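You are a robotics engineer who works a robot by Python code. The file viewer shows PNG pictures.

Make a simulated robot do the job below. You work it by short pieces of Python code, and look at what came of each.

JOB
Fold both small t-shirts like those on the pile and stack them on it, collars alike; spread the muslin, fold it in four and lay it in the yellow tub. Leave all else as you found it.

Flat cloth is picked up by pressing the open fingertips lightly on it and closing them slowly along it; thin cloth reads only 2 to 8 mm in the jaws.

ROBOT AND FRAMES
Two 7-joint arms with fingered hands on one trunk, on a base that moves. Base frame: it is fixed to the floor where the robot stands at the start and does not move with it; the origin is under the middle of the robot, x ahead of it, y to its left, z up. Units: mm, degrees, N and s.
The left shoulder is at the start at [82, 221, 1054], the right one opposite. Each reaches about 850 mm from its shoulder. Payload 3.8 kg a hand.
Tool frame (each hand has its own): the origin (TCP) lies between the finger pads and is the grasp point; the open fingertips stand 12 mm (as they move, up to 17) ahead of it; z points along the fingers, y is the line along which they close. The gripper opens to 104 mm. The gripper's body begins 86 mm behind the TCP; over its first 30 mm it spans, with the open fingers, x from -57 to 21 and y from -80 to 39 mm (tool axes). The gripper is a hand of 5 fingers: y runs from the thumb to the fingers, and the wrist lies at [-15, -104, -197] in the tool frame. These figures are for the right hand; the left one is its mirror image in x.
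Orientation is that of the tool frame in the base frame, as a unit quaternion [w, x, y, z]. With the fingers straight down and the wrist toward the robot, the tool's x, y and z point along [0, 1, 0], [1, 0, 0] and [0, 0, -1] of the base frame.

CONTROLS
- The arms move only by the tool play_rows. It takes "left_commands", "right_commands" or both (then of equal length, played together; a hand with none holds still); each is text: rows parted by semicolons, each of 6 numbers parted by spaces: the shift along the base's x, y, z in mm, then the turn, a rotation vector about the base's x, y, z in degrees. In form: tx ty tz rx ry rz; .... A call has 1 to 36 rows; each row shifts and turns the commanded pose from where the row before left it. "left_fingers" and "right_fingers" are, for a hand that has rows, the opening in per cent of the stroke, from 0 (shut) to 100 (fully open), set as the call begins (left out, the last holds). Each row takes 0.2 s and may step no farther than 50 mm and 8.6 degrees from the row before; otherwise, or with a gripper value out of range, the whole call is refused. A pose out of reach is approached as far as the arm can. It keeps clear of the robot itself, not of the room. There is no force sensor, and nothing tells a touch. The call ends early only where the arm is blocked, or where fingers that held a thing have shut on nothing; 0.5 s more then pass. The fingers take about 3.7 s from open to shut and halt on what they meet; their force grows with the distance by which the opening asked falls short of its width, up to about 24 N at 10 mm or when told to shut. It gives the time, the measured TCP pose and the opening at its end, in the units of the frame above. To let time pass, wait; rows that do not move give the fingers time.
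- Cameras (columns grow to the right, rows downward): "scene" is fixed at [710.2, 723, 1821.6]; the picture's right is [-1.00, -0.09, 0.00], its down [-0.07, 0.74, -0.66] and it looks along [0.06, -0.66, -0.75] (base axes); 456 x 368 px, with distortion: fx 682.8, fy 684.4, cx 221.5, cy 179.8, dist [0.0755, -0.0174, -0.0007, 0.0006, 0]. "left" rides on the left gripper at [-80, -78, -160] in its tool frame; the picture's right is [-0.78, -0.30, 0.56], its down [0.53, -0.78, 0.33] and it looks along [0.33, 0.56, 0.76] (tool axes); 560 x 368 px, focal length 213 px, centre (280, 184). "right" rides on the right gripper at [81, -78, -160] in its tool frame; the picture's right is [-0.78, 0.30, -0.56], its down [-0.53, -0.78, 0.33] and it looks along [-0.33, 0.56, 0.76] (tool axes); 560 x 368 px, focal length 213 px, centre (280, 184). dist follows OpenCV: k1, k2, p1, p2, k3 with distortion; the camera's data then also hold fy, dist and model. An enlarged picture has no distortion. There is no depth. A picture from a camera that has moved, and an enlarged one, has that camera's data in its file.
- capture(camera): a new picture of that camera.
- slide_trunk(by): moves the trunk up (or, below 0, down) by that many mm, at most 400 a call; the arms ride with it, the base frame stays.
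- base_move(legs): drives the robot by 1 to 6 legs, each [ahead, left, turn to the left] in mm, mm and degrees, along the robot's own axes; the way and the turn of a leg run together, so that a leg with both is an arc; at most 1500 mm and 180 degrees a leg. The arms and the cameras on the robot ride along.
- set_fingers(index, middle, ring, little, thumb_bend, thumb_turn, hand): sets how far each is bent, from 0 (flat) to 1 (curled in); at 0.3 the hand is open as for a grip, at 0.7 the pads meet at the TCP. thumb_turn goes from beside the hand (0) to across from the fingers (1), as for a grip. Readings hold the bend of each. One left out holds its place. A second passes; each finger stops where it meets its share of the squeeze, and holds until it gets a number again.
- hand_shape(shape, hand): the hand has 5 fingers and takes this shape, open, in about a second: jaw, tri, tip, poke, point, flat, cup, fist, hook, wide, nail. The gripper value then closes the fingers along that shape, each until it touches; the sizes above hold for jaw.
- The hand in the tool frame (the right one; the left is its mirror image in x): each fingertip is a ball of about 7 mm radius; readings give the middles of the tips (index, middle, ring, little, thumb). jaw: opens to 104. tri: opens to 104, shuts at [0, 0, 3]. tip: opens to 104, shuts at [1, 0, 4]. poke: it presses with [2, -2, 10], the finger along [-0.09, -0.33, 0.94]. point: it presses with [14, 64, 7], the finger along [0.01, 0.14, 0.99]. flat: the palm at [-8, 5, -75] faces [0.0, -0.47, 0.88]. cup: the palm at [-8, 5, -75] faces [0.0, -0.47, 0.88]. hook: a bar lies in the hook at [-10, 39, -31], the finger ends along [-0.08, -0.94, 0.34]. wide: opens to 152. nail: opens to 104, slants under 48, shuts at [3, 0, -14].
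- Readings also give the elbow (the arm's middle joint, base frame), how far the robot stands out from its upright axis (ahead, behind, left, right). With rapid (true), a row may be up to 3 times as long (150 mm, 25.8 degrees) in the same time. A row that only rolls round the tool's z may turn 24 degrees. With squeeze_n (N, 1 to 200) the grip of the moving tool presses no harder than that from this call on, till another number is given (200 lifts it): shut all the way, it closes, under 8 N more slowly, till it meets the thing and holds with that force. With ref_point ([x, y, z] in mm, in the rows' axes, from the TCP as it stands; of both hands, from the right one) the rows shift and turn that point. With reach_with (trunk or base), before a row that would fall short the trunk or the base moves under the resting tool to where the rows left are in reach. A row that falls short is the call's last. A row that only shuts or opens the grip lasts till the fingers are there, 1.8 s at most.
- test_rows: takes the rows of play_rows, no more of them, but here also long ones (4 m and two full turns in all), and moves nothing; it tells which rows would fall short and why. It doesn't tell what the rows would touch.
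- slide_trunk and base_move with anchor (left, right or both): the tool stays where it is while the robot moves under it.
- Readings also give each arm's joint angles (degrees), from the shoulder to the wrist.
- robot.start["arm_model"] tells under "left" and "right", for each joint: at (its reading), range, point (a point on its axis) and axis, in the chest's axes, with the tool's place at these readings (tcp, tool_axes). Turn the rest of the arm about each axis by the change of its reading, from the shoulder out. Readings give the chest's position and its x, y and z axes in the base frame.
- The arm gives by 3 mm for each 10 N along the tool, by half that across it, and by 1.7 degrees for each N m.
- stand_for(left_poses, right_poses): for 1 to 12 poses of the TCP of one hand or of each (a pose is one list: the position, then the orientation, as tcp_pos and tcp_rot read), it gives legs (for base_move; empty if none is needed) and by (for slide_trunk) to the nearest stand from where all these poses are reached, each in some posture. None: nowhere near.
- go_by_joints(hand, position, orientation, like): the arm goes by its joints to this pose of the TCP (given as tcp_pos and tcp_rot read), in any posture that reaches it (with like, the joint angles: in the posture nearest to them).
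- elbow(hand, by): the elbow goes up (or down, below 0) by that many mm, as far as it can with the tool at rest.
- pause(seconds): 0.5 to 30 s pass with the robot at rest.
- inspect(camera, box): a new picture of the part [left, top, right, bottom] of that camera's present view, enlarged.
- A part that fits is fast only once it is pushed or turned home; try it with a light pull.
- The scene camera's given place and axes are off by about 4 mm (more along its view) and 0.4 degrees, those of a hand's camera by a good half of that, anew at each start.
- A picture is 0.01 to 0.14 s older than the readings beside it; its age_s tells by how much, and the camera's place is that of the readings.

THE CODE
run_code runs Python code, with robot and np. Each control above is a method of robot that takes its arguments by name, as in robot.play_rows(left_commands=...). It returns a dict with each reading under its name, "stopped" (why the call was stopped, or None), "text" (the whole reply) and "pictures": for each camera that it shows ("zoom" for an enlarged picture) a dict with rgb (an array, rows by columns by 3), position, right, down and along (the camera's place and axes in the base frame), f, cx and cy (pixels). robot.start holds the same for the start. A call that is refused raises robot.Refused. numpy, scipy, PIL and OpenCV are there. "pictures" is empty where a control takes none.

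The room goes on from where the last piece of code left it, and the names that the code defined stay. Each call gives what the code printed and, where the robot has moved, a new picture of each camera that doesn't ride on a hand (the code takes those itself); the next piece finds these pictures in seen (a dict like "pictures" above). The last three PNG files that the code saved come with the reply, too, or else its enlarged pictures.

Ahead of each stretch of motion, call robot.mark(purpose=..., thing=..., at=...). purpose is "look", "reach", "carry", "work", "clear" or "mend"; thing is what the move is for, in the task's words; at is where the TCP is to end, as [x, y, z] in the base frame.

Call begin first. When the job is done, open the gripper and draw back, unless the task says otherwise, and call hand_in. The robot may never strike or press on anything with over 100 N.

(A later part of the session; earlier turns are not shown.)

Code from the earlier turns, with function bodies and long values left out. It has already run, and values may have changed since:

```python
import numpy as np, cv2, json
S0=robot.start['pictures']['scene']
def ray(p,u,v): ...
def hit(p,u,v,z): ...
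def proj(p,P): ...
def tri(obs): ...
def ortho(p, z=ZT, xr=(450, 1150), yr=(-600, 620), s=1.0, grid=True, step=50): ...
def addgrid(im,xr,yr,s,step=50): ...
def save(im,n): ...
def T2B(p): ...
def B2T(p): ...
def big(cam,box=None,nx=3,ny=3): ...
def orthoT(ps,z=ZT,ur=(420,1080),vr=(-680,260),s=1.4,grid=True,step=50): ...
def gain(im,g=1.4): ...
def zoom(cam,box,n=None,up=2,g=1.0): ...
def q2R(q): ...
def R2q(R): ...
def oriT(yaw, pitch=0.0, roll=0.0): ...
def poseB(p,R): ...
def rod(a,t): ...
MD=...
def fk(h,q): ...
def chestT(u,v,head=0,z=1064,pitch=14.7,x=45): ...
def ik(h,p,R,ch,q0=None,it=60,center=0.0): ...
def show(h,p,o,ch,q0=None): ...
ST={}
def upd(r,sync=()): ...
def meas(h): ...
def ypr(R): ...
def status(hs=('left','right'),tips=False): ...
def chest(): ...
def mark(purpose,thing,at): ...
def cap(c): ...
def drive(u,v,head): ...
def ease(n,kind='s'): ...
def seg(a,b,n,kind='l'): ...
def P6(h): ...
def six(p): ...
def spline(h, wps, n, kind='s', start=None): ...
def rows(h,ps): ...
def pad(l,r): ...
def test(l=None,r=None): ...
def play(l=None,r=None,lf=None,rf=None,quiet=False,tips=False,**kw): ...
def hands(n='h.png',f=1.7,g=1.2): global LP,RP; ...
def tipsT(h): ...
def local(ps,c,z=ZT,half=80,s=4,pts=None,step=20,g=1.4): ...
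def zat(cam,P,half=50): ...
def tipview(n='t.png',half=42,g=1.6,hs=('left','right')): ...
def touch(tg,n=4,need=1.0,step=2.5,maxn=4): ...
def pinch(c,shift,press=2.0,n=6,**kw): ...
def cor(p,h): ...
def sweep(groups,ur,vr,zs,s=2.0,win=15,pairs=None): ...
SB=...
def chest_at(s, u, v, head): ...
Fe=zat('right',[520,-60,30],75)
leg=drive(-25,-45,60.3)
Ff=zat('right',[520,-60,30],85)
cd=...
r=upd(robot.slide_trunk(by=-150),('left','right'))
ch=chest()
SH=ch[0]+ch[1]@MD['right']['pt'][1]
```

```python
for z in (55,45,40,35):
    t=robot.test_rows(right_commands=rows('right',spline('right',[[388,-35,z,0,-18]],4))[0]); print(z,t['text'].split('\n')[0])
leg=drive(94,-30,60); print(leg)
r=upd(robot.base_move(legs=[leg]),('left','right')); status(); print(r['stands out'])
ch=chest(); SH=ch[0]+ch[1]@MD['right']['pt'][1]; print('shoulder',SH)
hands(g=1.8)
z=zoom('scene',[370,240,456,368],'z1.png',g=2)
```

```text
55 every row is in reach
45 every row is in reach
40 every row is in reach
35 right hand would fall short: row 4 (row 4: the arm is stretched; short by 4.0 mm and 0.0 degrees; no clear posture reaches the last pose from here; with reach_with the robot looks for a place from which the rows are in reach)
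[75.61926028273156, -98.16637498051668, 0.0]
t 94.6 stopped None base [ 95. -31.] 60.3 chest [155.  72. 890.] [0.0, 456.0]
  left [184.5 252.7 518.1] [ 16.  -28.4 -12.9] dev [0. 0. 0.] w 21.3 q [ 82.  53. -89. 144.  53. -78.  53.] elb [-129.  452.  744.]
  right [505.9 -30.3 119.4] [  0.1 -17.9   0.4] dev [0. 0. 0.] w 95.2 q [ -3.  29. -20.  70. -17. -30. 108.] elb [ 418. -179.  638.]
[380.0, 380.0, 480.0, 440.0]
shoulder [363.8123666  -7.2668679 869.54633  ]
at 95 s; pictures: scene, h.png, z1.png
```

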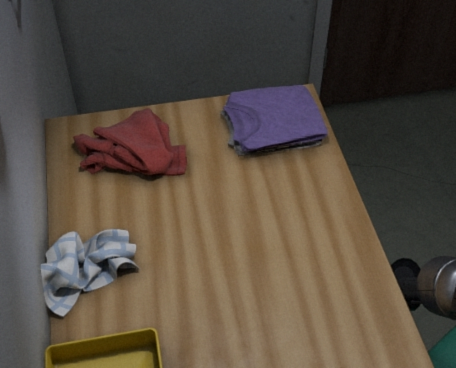

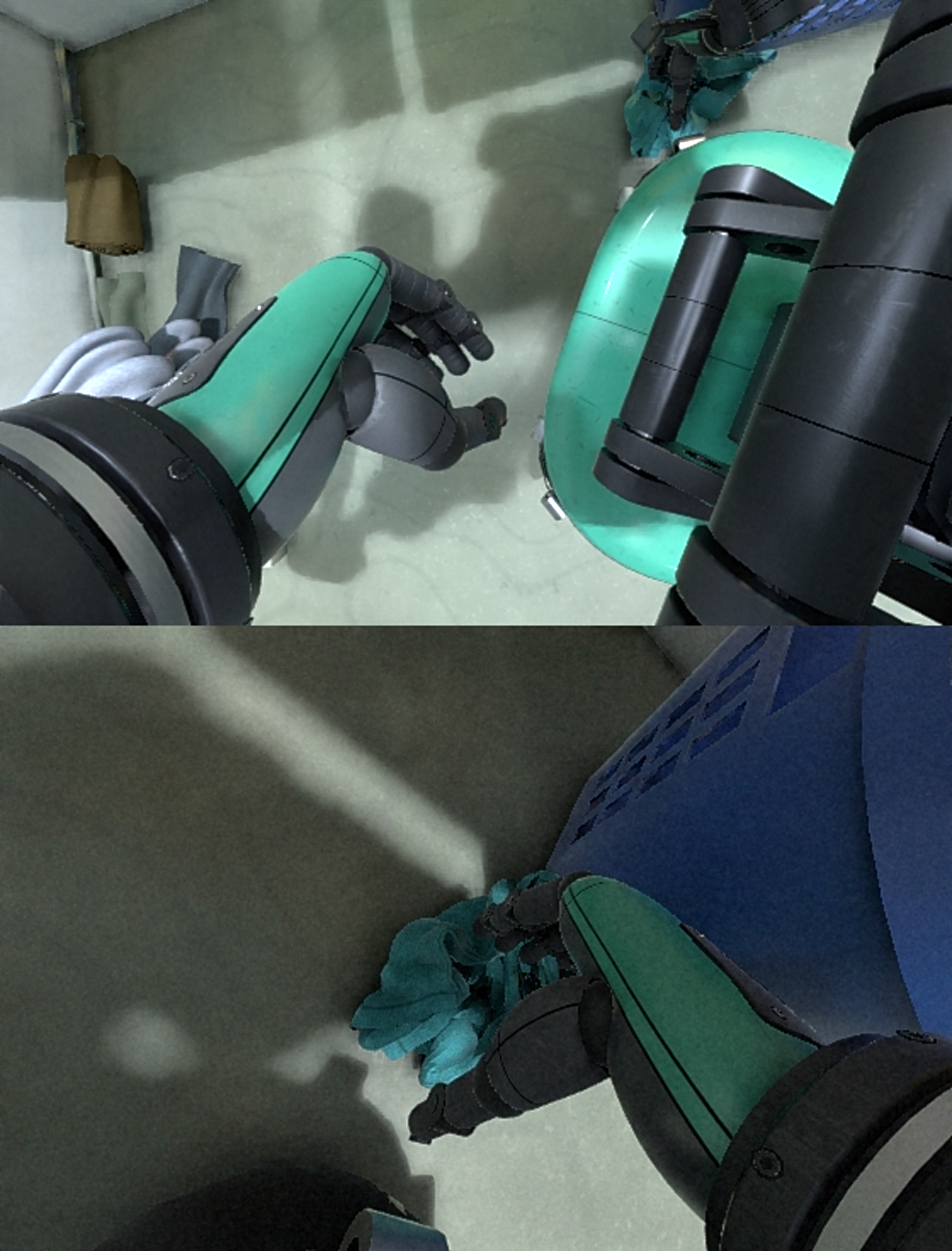

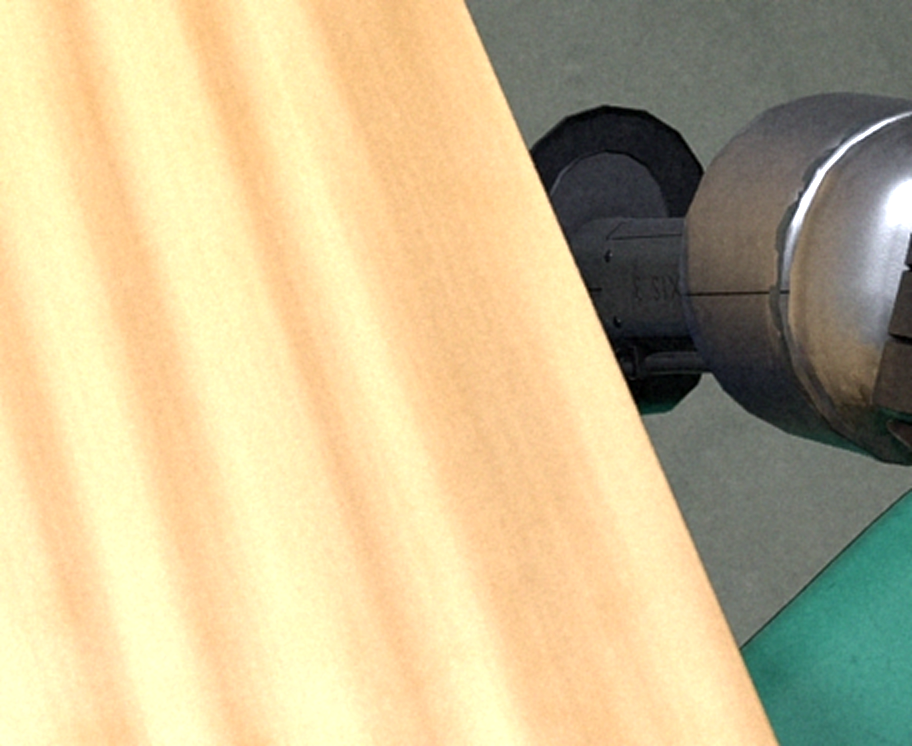

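```python
r_=spline('right',[[514,-23,80,0,-18],[514,-22,41,0,-18]],8)
t=test(None,r_)
if t['text'].startswith('every'):
    play(None,r_); tipview('t0.png',70,2.6,('right',))
    play(None,[r_[-1]]*2+[r_[-1]]*14,rf=0,squeeze_n=22,tips=True); tipview('t.png',70,2.6,('right',))
    zoom('left',[340,0,470,100],'z1.png',g=2.2)
```

```text
right 8 max step 12.2 mm 0.1 deg
every row is in reach
right fingertips at the last pose, as now bent (base frame): [[548.0, 139.0, 21.0], [552.0, 122.0, 21.0], [558.0, 106.0, 25.0], [567.0, 93.0, 41.0], [451.0, 105.0, 55.0]]
t 97.4 stopped None base [ 95. -31.] 60.3 chest [154.  72. 890.] [0.0, 456.0]
  right [515.4 -20.5  41.3] [  0.1 -17.8   0. ] dev [1.4 1.5 0.3] w 95.2 q [ 22.  13. -12.  23. -53. -10. 126.] elb [408. -51. 583.]
t 104.5 stopped None base [ 95. -31.] 60.3 chest [154.  72. 890.] [0.0, 456.0]
  right [515.  -21.3  41.1] [ -0.  -17.8  -0.1] dev [1.  0.7 0.1] w 0.0 q [ 22.  13. -12.  23. -52. -10. 126.] elb [408. -51. 583.]
    tips [[6.7, 1.6, 3.8], [-6.5, 3.1, 4.9], [-27.9, -0.5, 2.0], [-41.7, 1.4, -11.5], [0.4, -13.0, 4.0]] [0.7, 0.7, 0.72, 0.72, 0.7, 1.0]
at 105 s; pictures: scene, t0.png, t.png, z1.png
```

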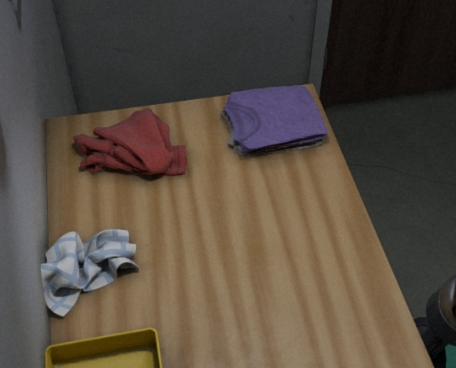

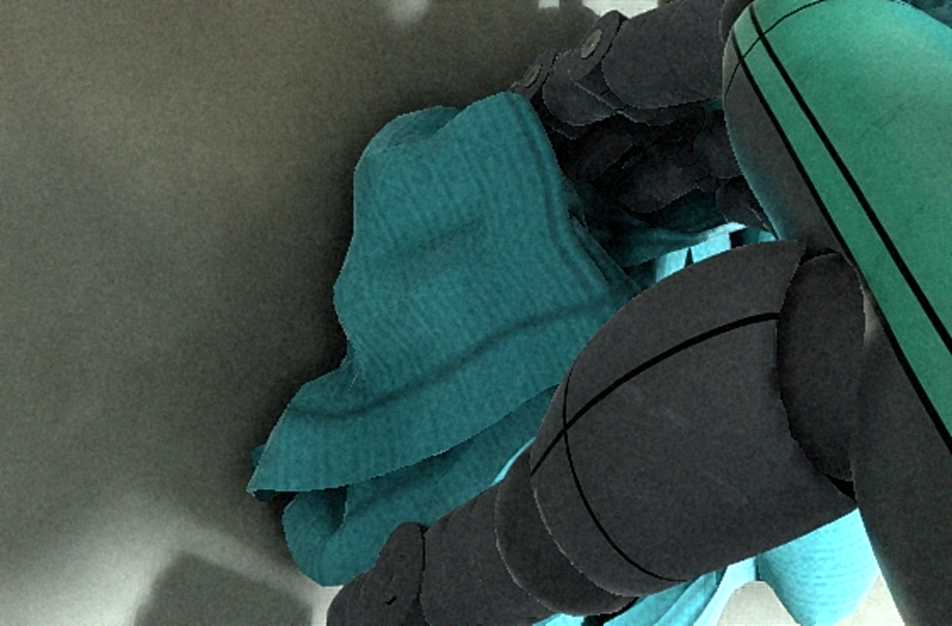

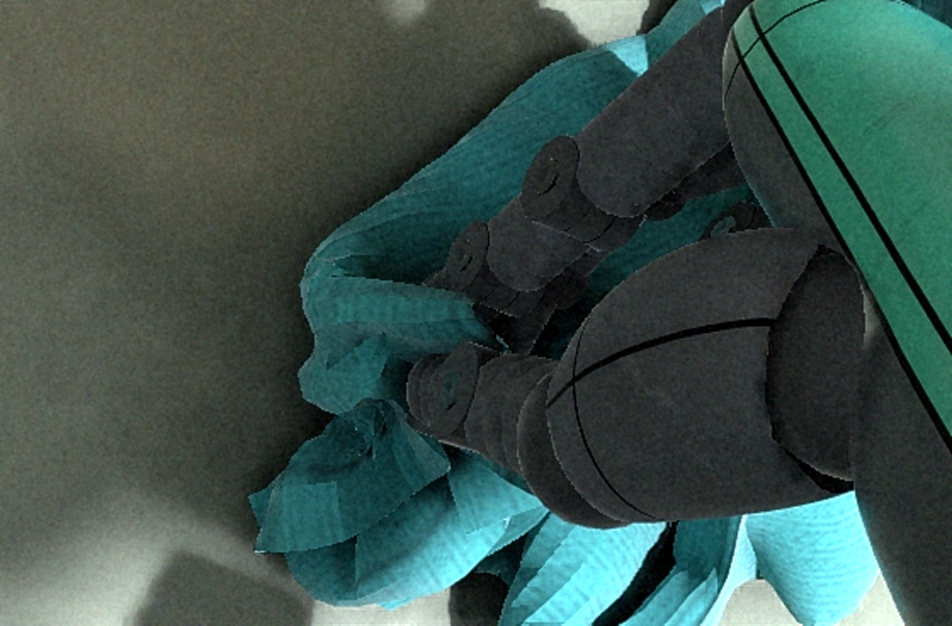

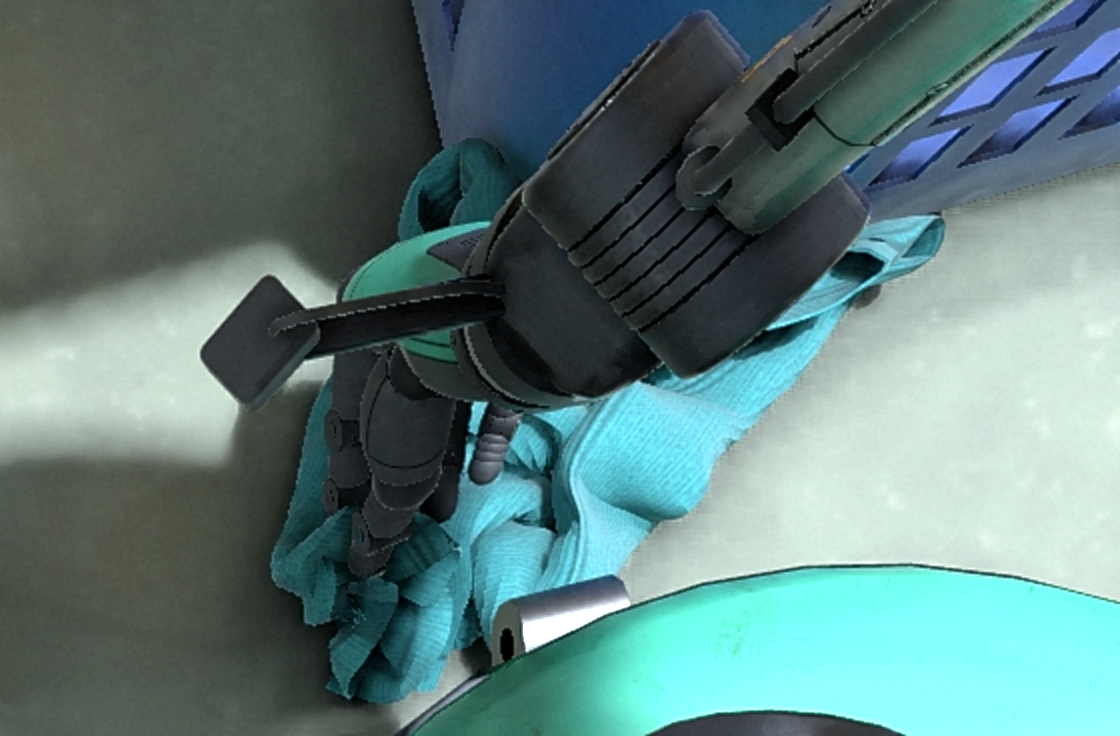

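```python
play(None,spline('right',[[512,-24,125,0,-18]],7),tips=True); tipview('t.png',90,2.6,('right',))
zoom('left',[340,0,470,100],'z1.png',g=2.2);
```

```text
t 106.4 stopped None base [ 95. -31.] 60.3 chest [154.  72. 890.] [0.0, 456.0]
  right [512.8 -23.5 125.7] [ -0.  -18.1  -0.1] dev [0.8 0.5 0.7] w 0.0 q [ -5.  23. -10.  72. -13. -30.  94.] elb [ 394. -178.  633.]
    tips [[6.7, 1.6, 3.8], [-6.1, 3.2, 4.9], [-28.2, -0.1, 0.7], [-41.7, 1.4, -11.5], [0.4, -13.0, 4.0]] [0.7, 0.7, 0.72, 0.72, 0.7, 1.0]
at 107 s; pictures: scene, t.png, z1.png
```

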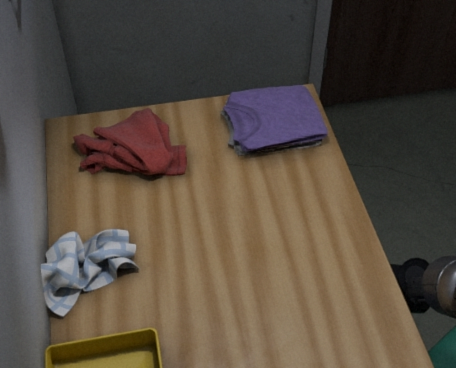

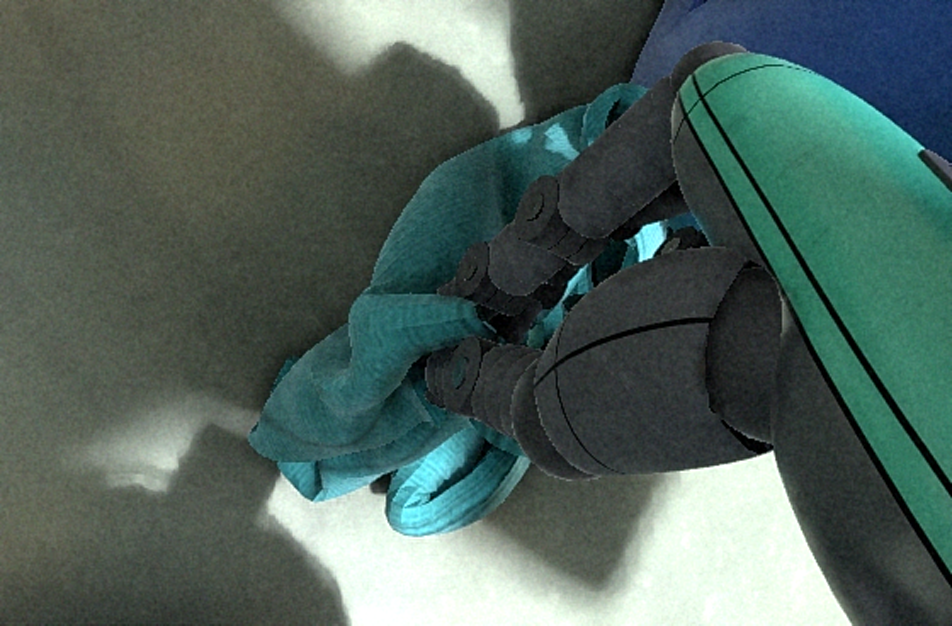

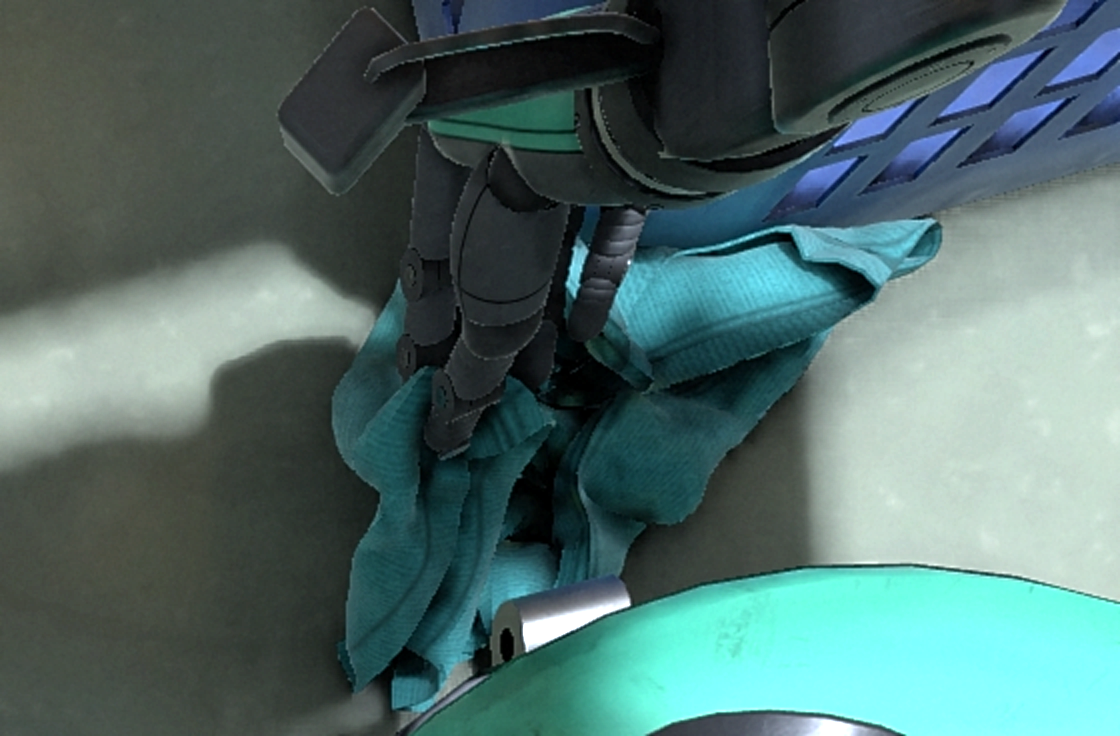

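```python
leg=drive(-45,-70,60.3); print(leg)
upd(robot.base_move(legs=[leg]),('left','right')); status()
r=upd(robot.slide_trunk(by=290),('left','right')); status(); print([x for x in r['text'].split('\n') if 'reach' in x])
hands(g=1.8)
```

```text
[-103.24076484271227, 102.02656229029921, 0.0]
t 108.2 stopped None base [-45. -72.] 60.4 chest [ 13.  31. 889.] [0.0, 456.0]
  left [ 42.7 211.6 517.4] [ 16.  -28.4 -12.9] dev [0. 0. 0.] w 21.3 q [ 82.  53. -89. 144.  53. -78.  53.] elb [-272.  412.  744.]
  right [371.  -65.3 124.8] [ -0.1 -18.3  -0.1] dev [0. 0. 0.] w 0.0 q [ -5.  23. -10.  72. -13. -30.  94.] elb [ 251. -220.  633.]
t 112.7 stopped None base [-45. -72.] 60.4 chest [ -51.  -80. 1218.] [-290.0, 166.0]
  left [ 42.4 211.2 806.6] [ 16.1 -28.2 -12.8] dev [0. 0. 0.] w 21.3 q [ 44.  44. -72. 118.  57. -77.  30.] elb [-304.  289. 1045.]
  right [370.9 -65.5 414.4] [ -0.1 -18.2  -0. ] dev [0. 0. 0.] w 0.0 q [  1.   7.  12.  34. -18. -21.  66.] elb [ 204. -167.  925.]
[]
at 114 s; pictures: scene, h.png
```

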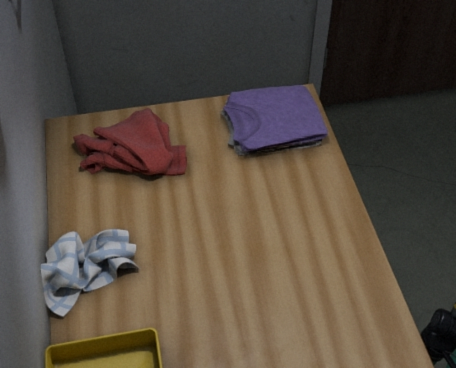

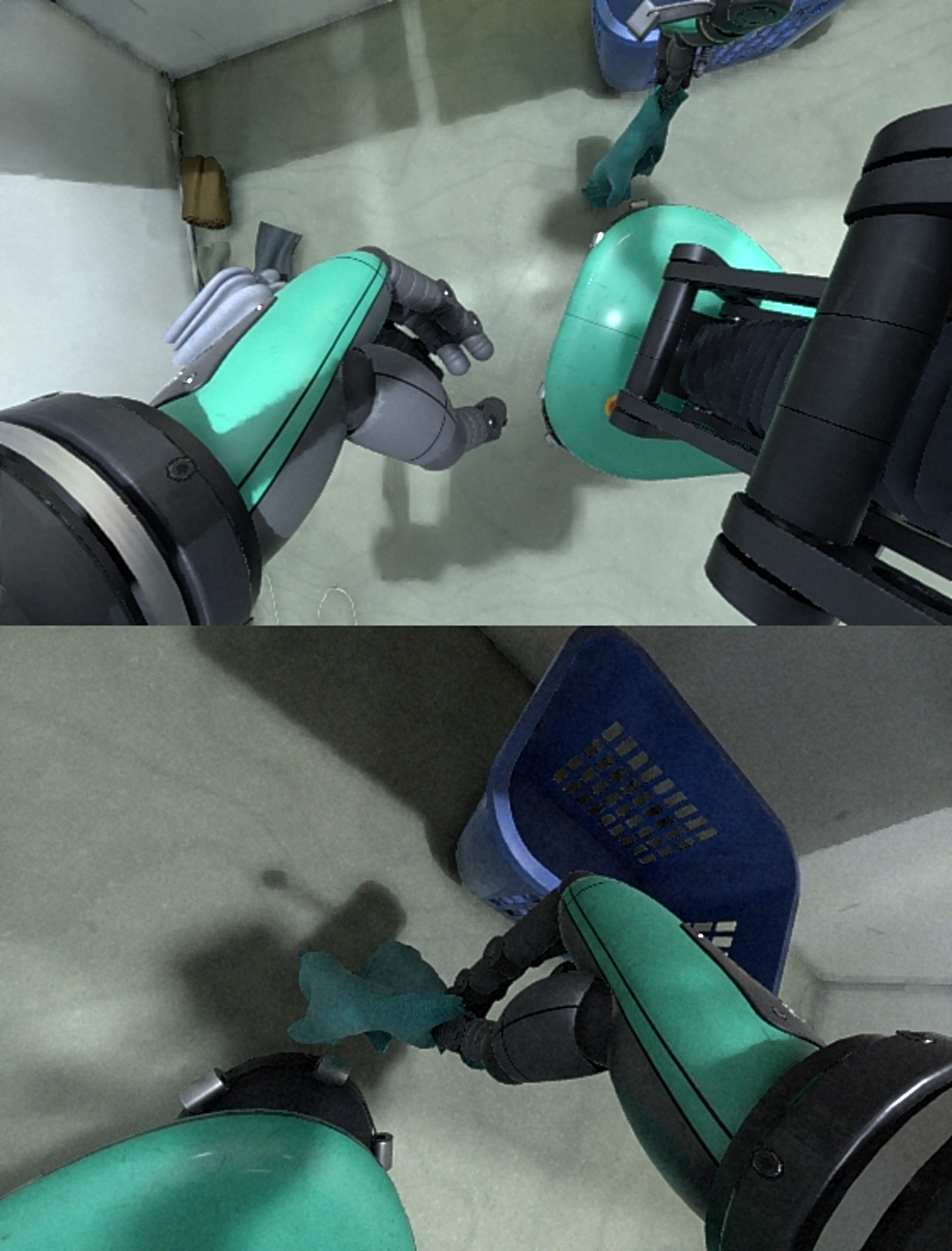

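```python
def loc(x,y,z,yaw=0,pitch=0,roll=0):
    b=B2T(list(ST['robot x, y, heading'][:2])+[0]); h=ST['robot x, y, heading'][2]-15.8; a=np.radians(h)
    return [b[0]+x*np.cos(a)-y*np.sin(a),b[1]+x*np.sin(a)+y*np.cos(a),z,yaw+h,pitch,roll]
r_=spline('right',[loc(330,-330,600,-30,-5),loc(440,-200,900,10,15),loc(500,-100,1150,25,35),loc(520,-60,1330,30,50)],34)
l=spline('left',[loc(340,200,900,-40,-5,-5),loc(400,230,1060,-40,30,0)],24)
t=test(l,r_)
ch=chest(); q=ST['right_joint angles']
for w in r_[5::7]: q=show('right',w[:3].round(),w[3:].round(),ch,q)
```

```text
left 34 max step 17.0 mm 3.3 deg
right 34 max step 38.1 mm 5.1 deg
every row is in reach
left fingertips at the last pose, as now bent (base frame): [[-134.0, 367.0, 1067.0], [-145.0, 380.0, 1067.0], [-155.0, 394.0, 1071.0], [-168.0, 403.0, 1082.0], [-163.0, 353.0, 1050.0]]
right fingertips at the last pose, as now bent (base frame): [[150.0, 411.0, 1330.0], [162.0, 417.0, 1329.0], [185.0, 417.0, 1331.0], [201.0, 413.0, 1340.0], [159.0, 404.0, 1318.0]]
right [399.   6. 525.] [ 19. -10.  -0.] err 0 marg 41 [-15.  18.  -5.  76. -10. -39.  61.] [ 205. -251.  942.]
right [390. 122. 722.] [49.  3.  0.] err 0 marg 30 [-18.  37. -12. 114.  -0. -51.  47.] [ 278. -292.  984.]
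right [334. 237. 953.] [75. 19.  0.] err 0 marg 9 [  4.  50. -16. 135.  22. -59.  33.] [ 365. -237. 1022.]
right [ 285.  319. 1172.] [86. 37.  0.] err 0 marg 11 [ 43.  43. -24. 133.  36. -67.  31.] [ 406. -110. 1059.]
right [ 264.  351. 1330.] [90. 50.  0.] err 0 marg 21 [ 68.  37. -28. 123.  42. -66.  32.] [ 416.  -36. 1130.]
at 116 s; pictures: scene
```

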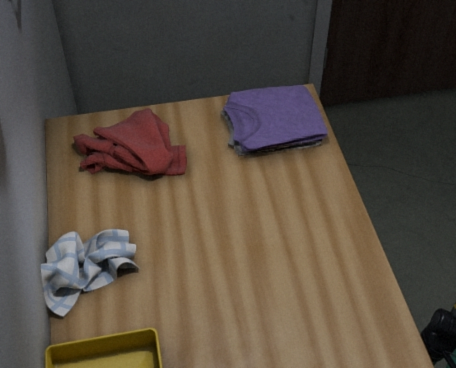

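```python
r_=spline('right',[loc(330,-285,600,-30,-5),loc(440,-170,900,10,15),loc(500,-100,1150,25,35),loc(520,-60,1330,30,50)],32)
t=test(l,r_)
if t['text'].startswith('every'):
    mark('mend','teal t-shirt back to the table',r_[-1][:3])
    play(l,r_,lf=70); hands(g=1.5)
```

```text
left 32 max step 17.0 mm 3.3 deg
right 32 max step 40.2 mm 5.5 deg
every row is in reach
left fingertips at the last pose, as now bent (base frame): [[-134.0, 367.0, 1067.0], [-145.0, 380.0, 1067.0], [-155.0, 394.0, 1071.0], [-168.0, 403.0, 1082.0], [-163.0, 353.0, 1050.0]]
right fingertips at the last pose, as now bent (base frame): [[150.0, 412.0, 1330.0], [162.0, 417.0, 1329.0], [185.0, 417.0, 1331.0], [201.0, 414.0, 1340.0], [159.0, 404.0, 1318.0]]
t 123.1 stopped None base [-45. -72.] 60.4 chest [ -51.  -80. 1219.] [-290.0, 166.0]
  left [ -47.6  389.9 1061.6] [20.3 29.9  0.3] dev [-0.4  0.4  1.6] w 72.5 q [ 64. 108. -71. 139. 124. -12. -38.] elb [-498.  161. 1256.]
  right [ 263.9  351.2 1331. ] [90.7 50.1 -0.2] dev [-0.2  0.6  1. ] w 0.0 q [ 60.  22. -18. 123.  37. -75.  19.] elb [ 368.    8. 1086.]
at 124 s; pictures: scene, h.png
```

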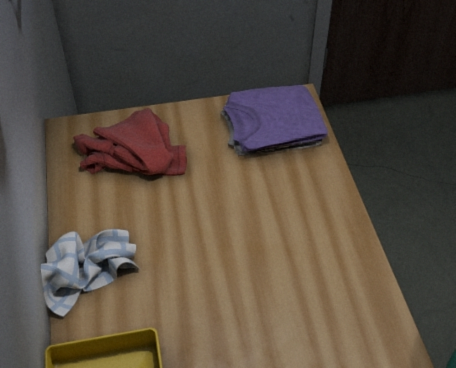

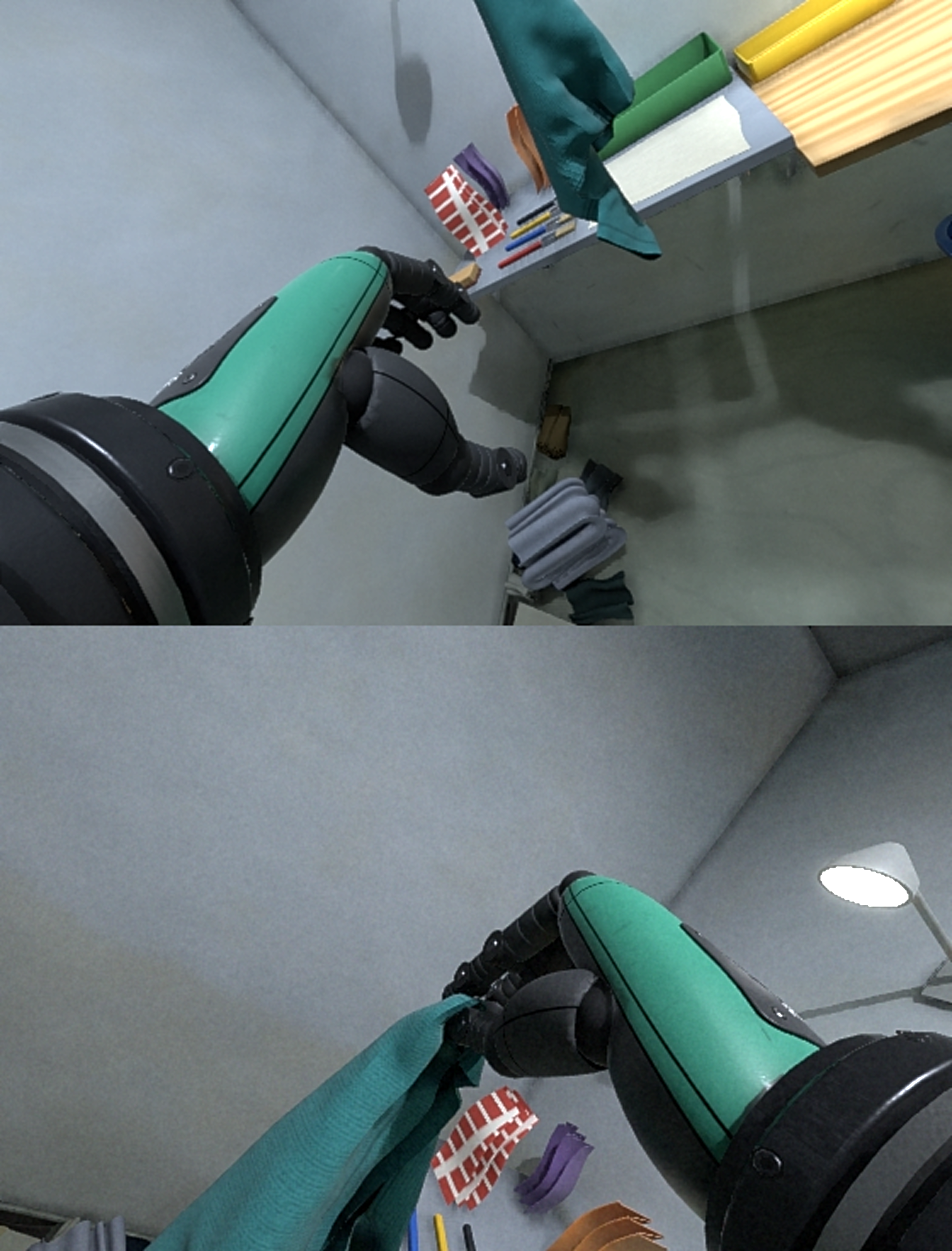

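```python
leg=drive(90,-170,0); print(leg)
upd(robot.base_move(legs=[leg]),('left','right')); status()
upd(robot.pause(seconds=1.0))
hands(g=1.4)
A1=zoom('left',[230,0,450,200],'z1.png',g=1.5)
A2=zoom('scene',[220,0,456,260],'z2.png',g=1.8)
```

```text
[70.43599118989148, -159.93306734428387, -60.400000000000006]
t 127.7 stopped None base [  88. -170.] -0.7 chest [  79. -169. 1219.] [-290.0, 166.0]
  left [ 491.6   55.  1061.2] [-40.9  29.9   0.2] dev [0. 0. 0.] w 72.5 q [ 64. 108. -71. 139. 124. -12. -38.] elb [  75.  337. 1256.]
  right [ 608.  -236.6 1331.4] [29.6 50.  -0.4] dev [0. 0. 0.] w 0.0 q [ 60.  22. -17. 123.  37. -74.  19.] elb [ 358. -494. 1086.]
at 132 s; pictures: scene, h.png, z1.png, z2.png
```

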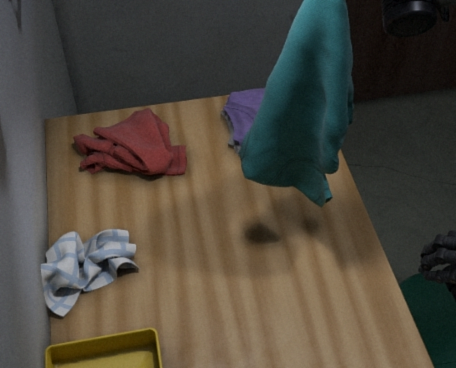

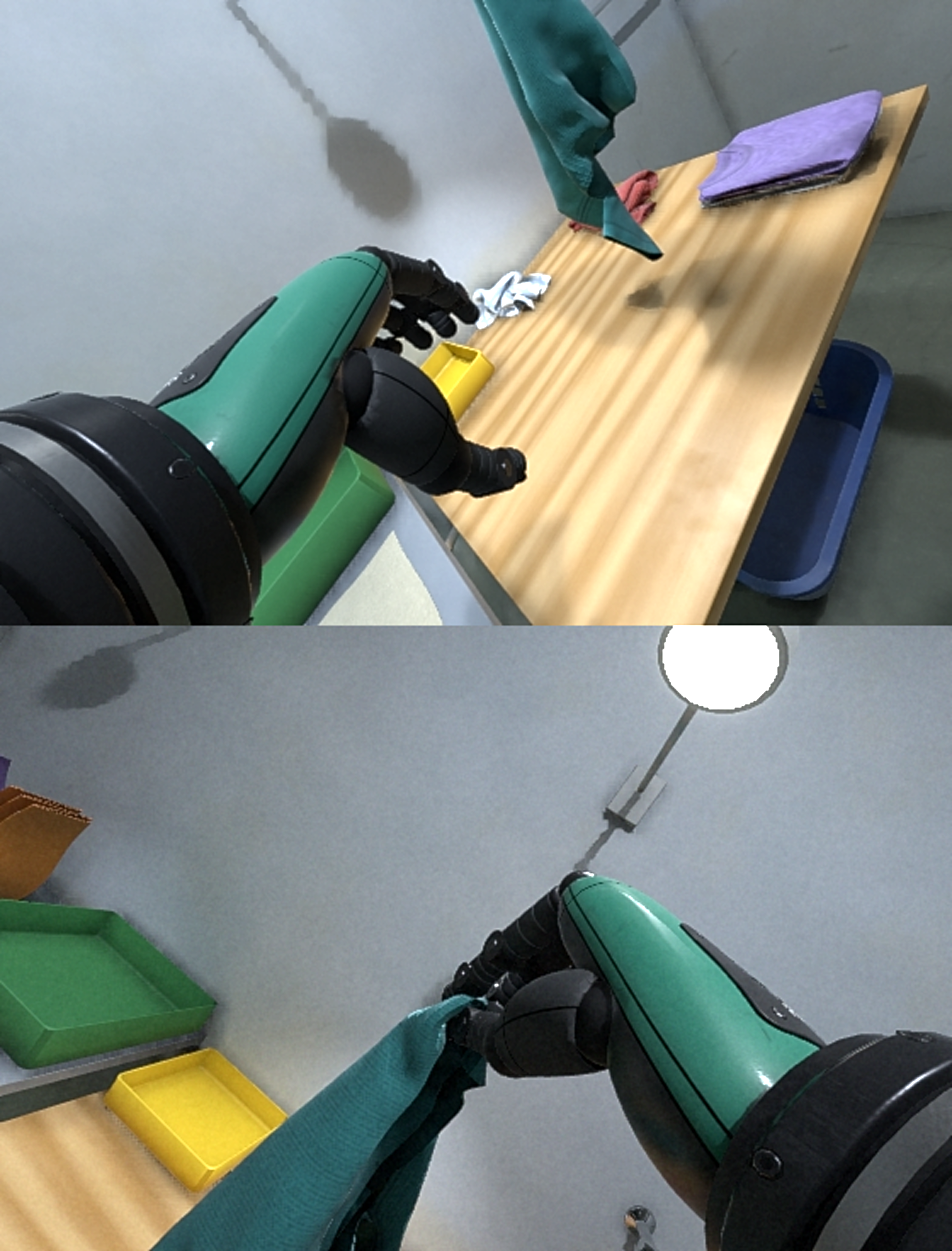

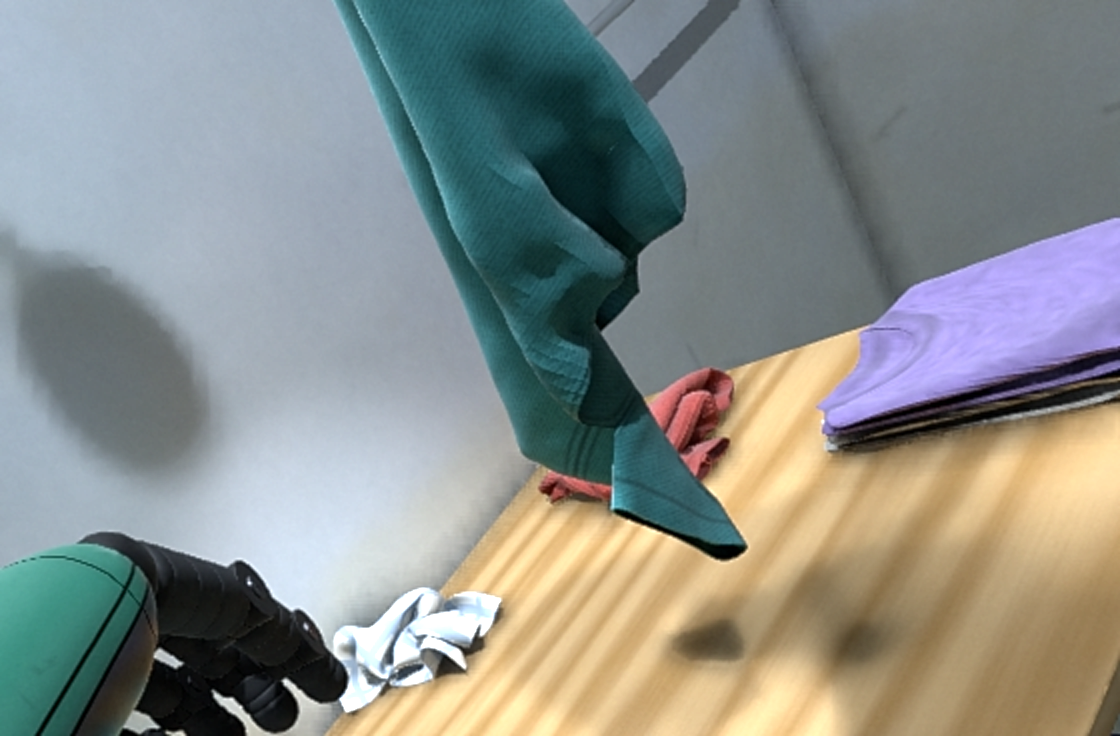

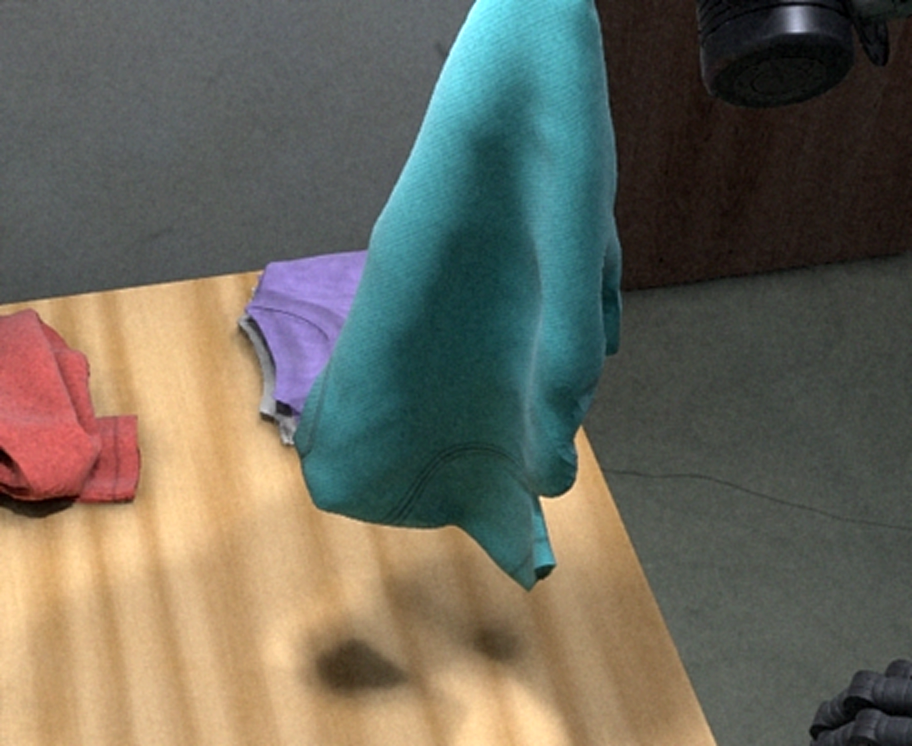

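```python
A3=zoom('right',[80,190,340,368],'z1.png',g=2.0)
A4=zoom('right',[230,190,320,290],'z2.png',g=2.4)
Rm=oriT(90.7,50.1,-0.2); pm=np.array([263.9,351.2,1331.])
old=dict(position=T2B(pm+Rm@np.array([81,-78,-160.])),right=T2B(Rm@np.array([-.78,.30,-.56])),down=T2B(Rm@np.array([-.53,-.78,.33])),along=T2B(Rm@np.array([-.33,.56,.76])),f=213.3,cx=280,cy=184)
X,e=tri([(old,865/1.7,(886-626)/1.7),(RP,722/1.7,(660-626)/1.7)]); print('lamp',B2T(X).round(),e)
X,e=tri([(A1,742/2,548/2),(A2,530/2,588/2)]); print('tip',B2T(X).round(),e)
```

```text
lamp [-307. -260.  901.] [140.4, 140.4]
tip [ 577. -200.  922.] [4.2, 4.2]
at 134 s; pictures: z1.png, z2.png
```

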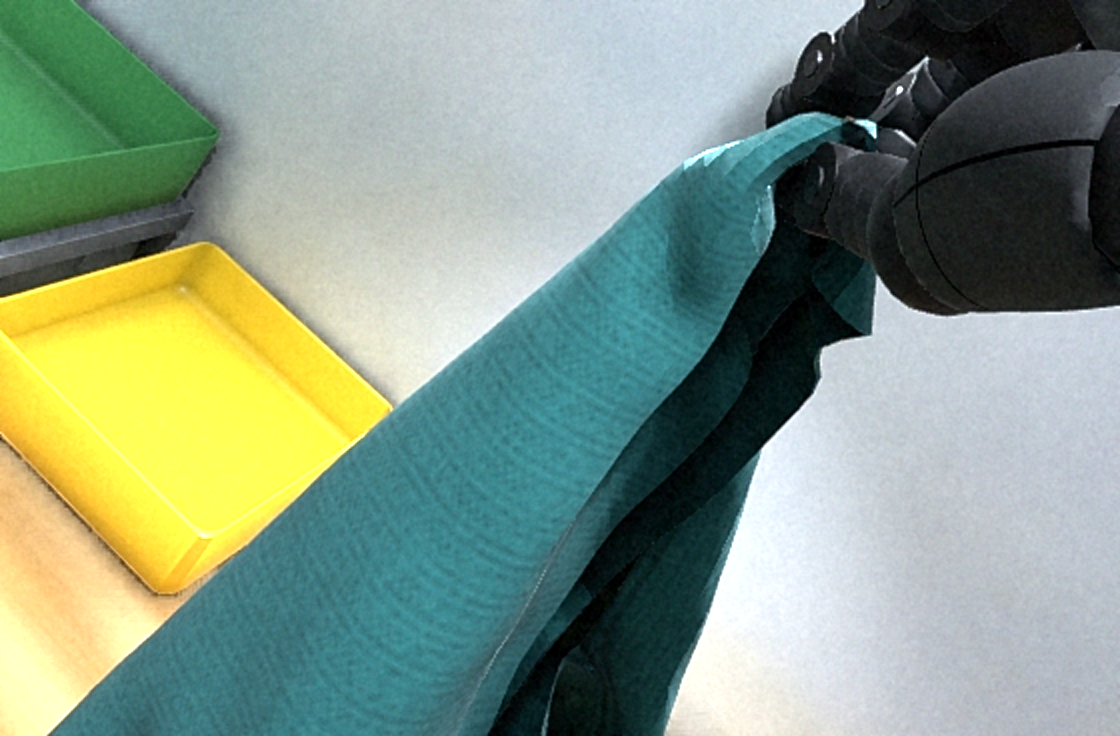

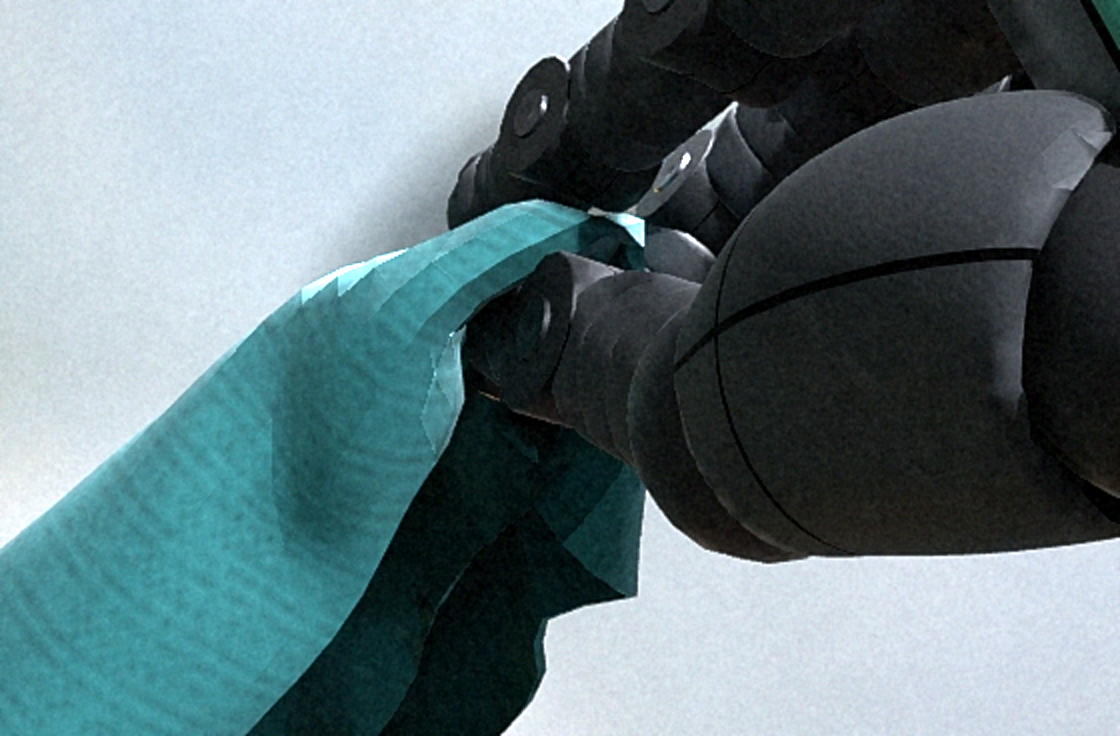

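```python
leg=drive(165,-110,0); print(leg)
mark('mend','teal t-shirt back on the table',[690,65,830])
upd(robot.base_move(legs=[leg],anchor='right'),('left','right')); status()
r_=spline('right',[[640,-275,1235,45,35],[660,-215,1130,60,25],[678,-90,980,72,12],[690,20,870,80,3],[692,65,832,82,0]],30)
l=spline('left',[[560,190,1060,-55,8]],14)
t=test(l,r_)
```

```text
[76.60249614368743, 60.87590608526262, 0.7000000000000011]
t 136.6 stopped None base [ 162. -107.] 0.0 chest [ 156. -110. 1219.] [-290.0, 166.0]
  left [ 565.8  119.9 1061.7] [-40.   29.9   0.1] dev [0. 0. 0.] w 72.5 q [ 64. 108. -71. 139. 124. -12. -38.] elb [ 145.  397. 1256.]
  right [ 608.3 -236.8 1331.7] [29.8 50.3 -0.1] dev [0. 0. 0.] w 0.0 q [ 53.  30.  -2. 138.  49. -83.  20.] elb [ 407. -474. 1070.]
left 30 max step 6.3 mm 2.4 deg
right 30 max step 27.1 mm 3.7 deg
every row is in reach
left fingertips at the last pose, as now bent (base frame): [[517.0, 303.0, 1062.0], [528.0, 316.0, 1062.0], [539.0, 329.0, 1066.0], [545.0, 342.0, 1078.0], [453.0, 363.0, 1051.0]]
right fingertips at the last pose, as now bent (base frame): [[639.0, 256.0, 827.0], [661.0, 254.0, 827.0], [676.0, 256.0, 832.0], [689.0, 259.0, 844.0], [650.0, 245.0, 828.0]]
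at 137 s; pictures: scene
```

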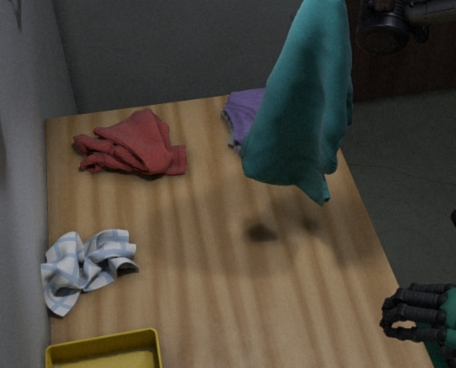

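```python
play(l,r_); hands(g=1.3)
def sview(ur=(440,920),vr=(-470,130),s=2.0,z=812,n='o1.png',g=1.4):
    global SB
    P=T2B(np.array([[u,v,zz] for u in ur for v in vr for zz in(z,)])); uv,_=proj(S0,P)
    box=[max(0,uv[:,0].min()-4),max(0,uv[:,1].min()-4),min(456,uv[:,0].max()+4),min(368,uv[:,1].max()+4)]
    SB=big('scene',box,max(1,int(np.ceil((box[2]-box[0])/125))),max(1,int(np.ceil((box[3]-box[1])/100))))
    save(addgrid(gain(orthoT(SB,z,ur,vr,s,False),g),ur,vr,s,50),n)
sview()
```

```text
t 143.5 stopped None base [ 162. -107.] 0.0 chest [ 157. -109. 1219.] [-290.0, 166.0]
  left [ 560.3  190.5 1059.7] [-55.    8.1   0.1] dev [ 0.3  0.5 -0.3] w 72.5 q [ 67.  99. -61. 121. 123. -53. -42.] elb [ 183.  403. 1239.]
  right [692.4  66.  832. ] [81.8  0.1 -0. ] dev [0.4 1.  0. ] w 0.0 q [ 64. -10. -64.  39.  74. -56. -46.] elb [ 446. -253. 1083.]
at 144 s; pictures: scene, h.png, o1.png
```

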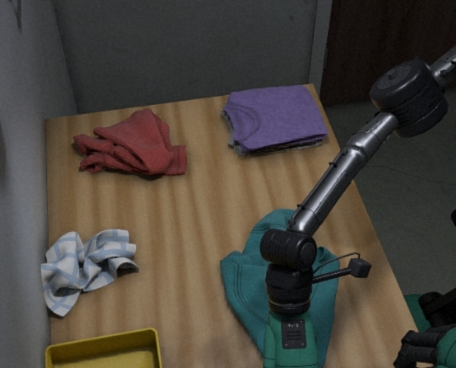

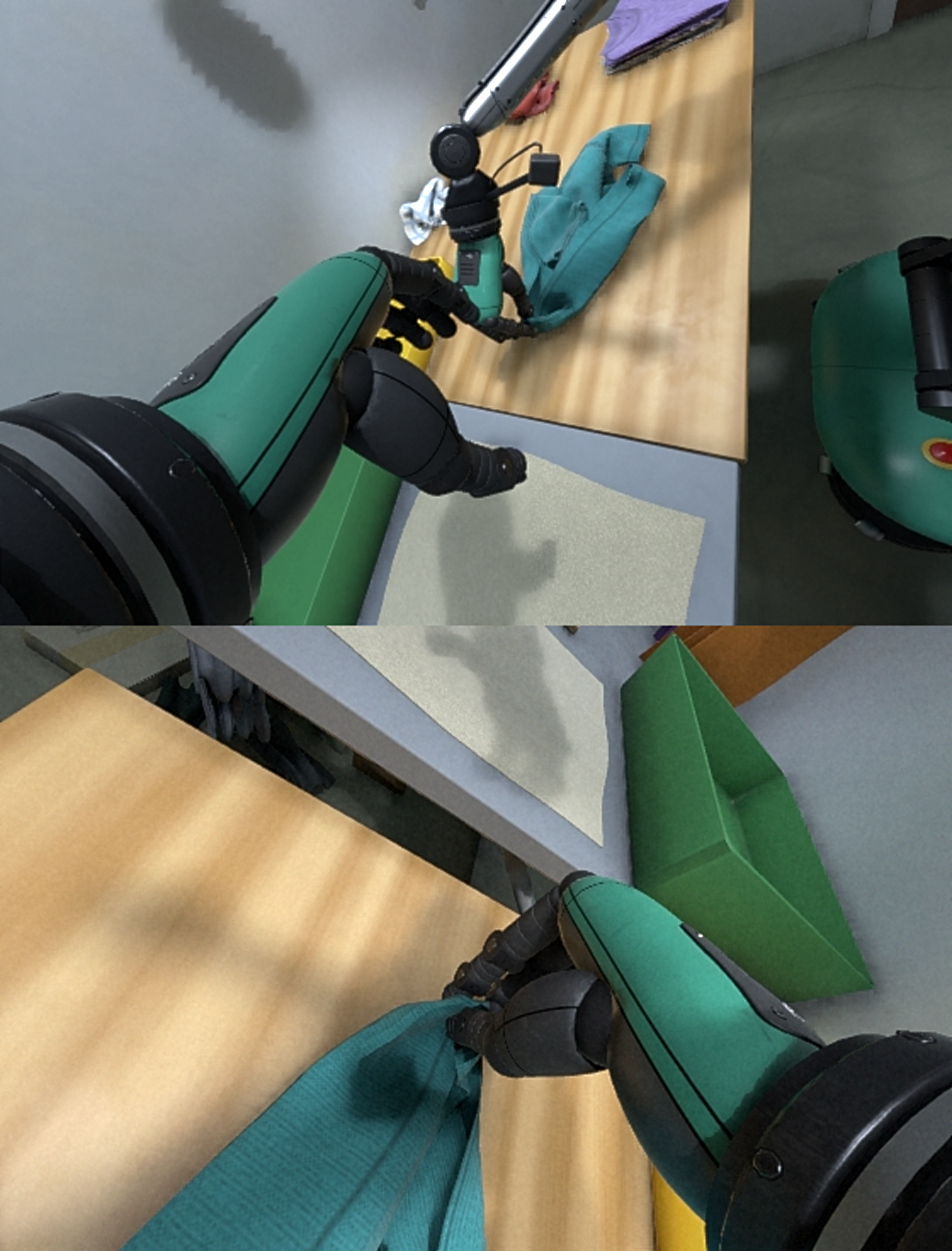

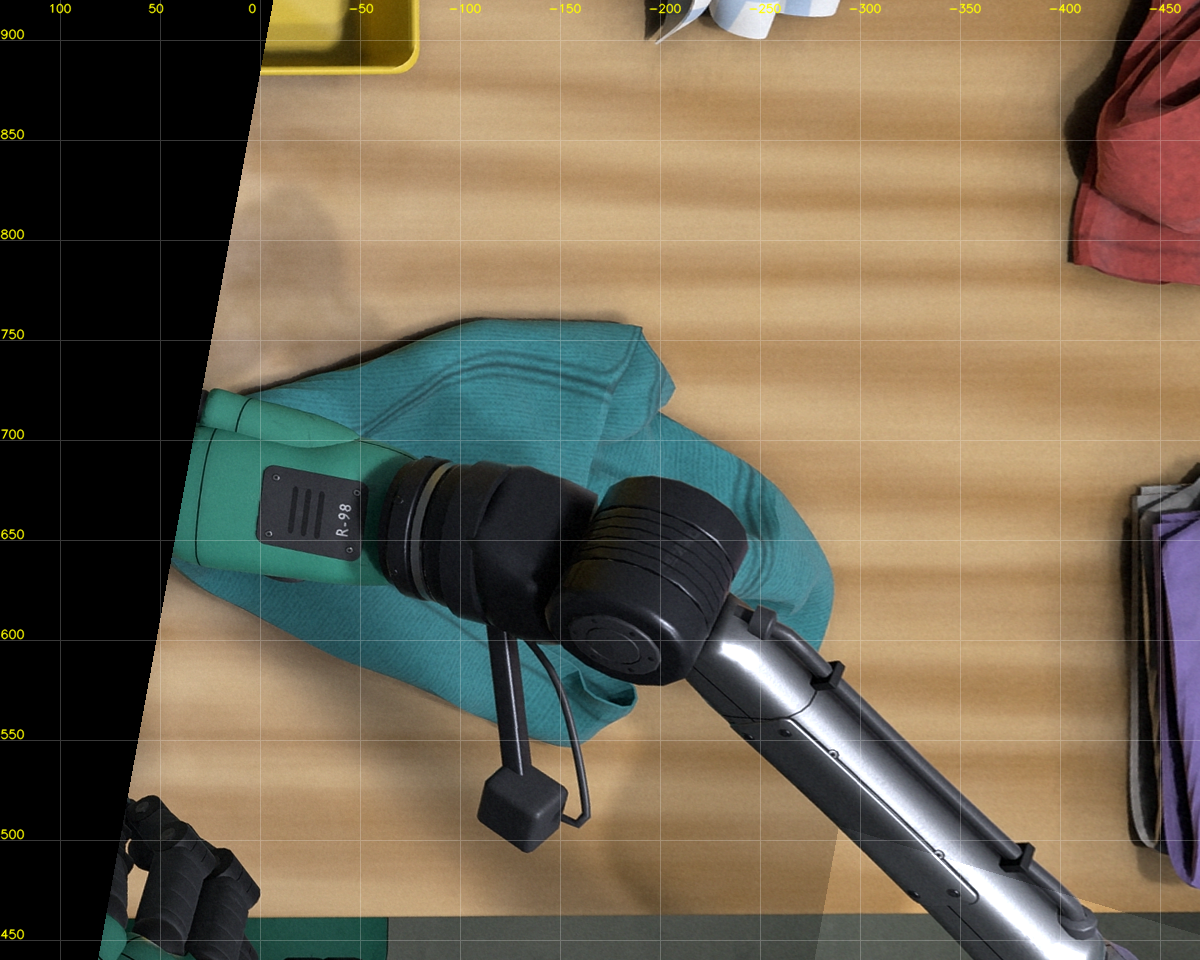

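```python
B1=zoom('left',[285,60,405,205],'z1.png',g=1.4)
LB=big('left',[285,60,405,205],2,2)
save(addgrid(gain(orthoT(LB,820,(500,820),(-330,110),2.8,False),1.4),(500,820),(-330,110),2.8,50),'o1.png')
B2=zoom('right',[60,200,330,368],'z2.png',g=1.8)
```

```text
at 144 s; pictures: z1.png, o1.png, z2.png
```

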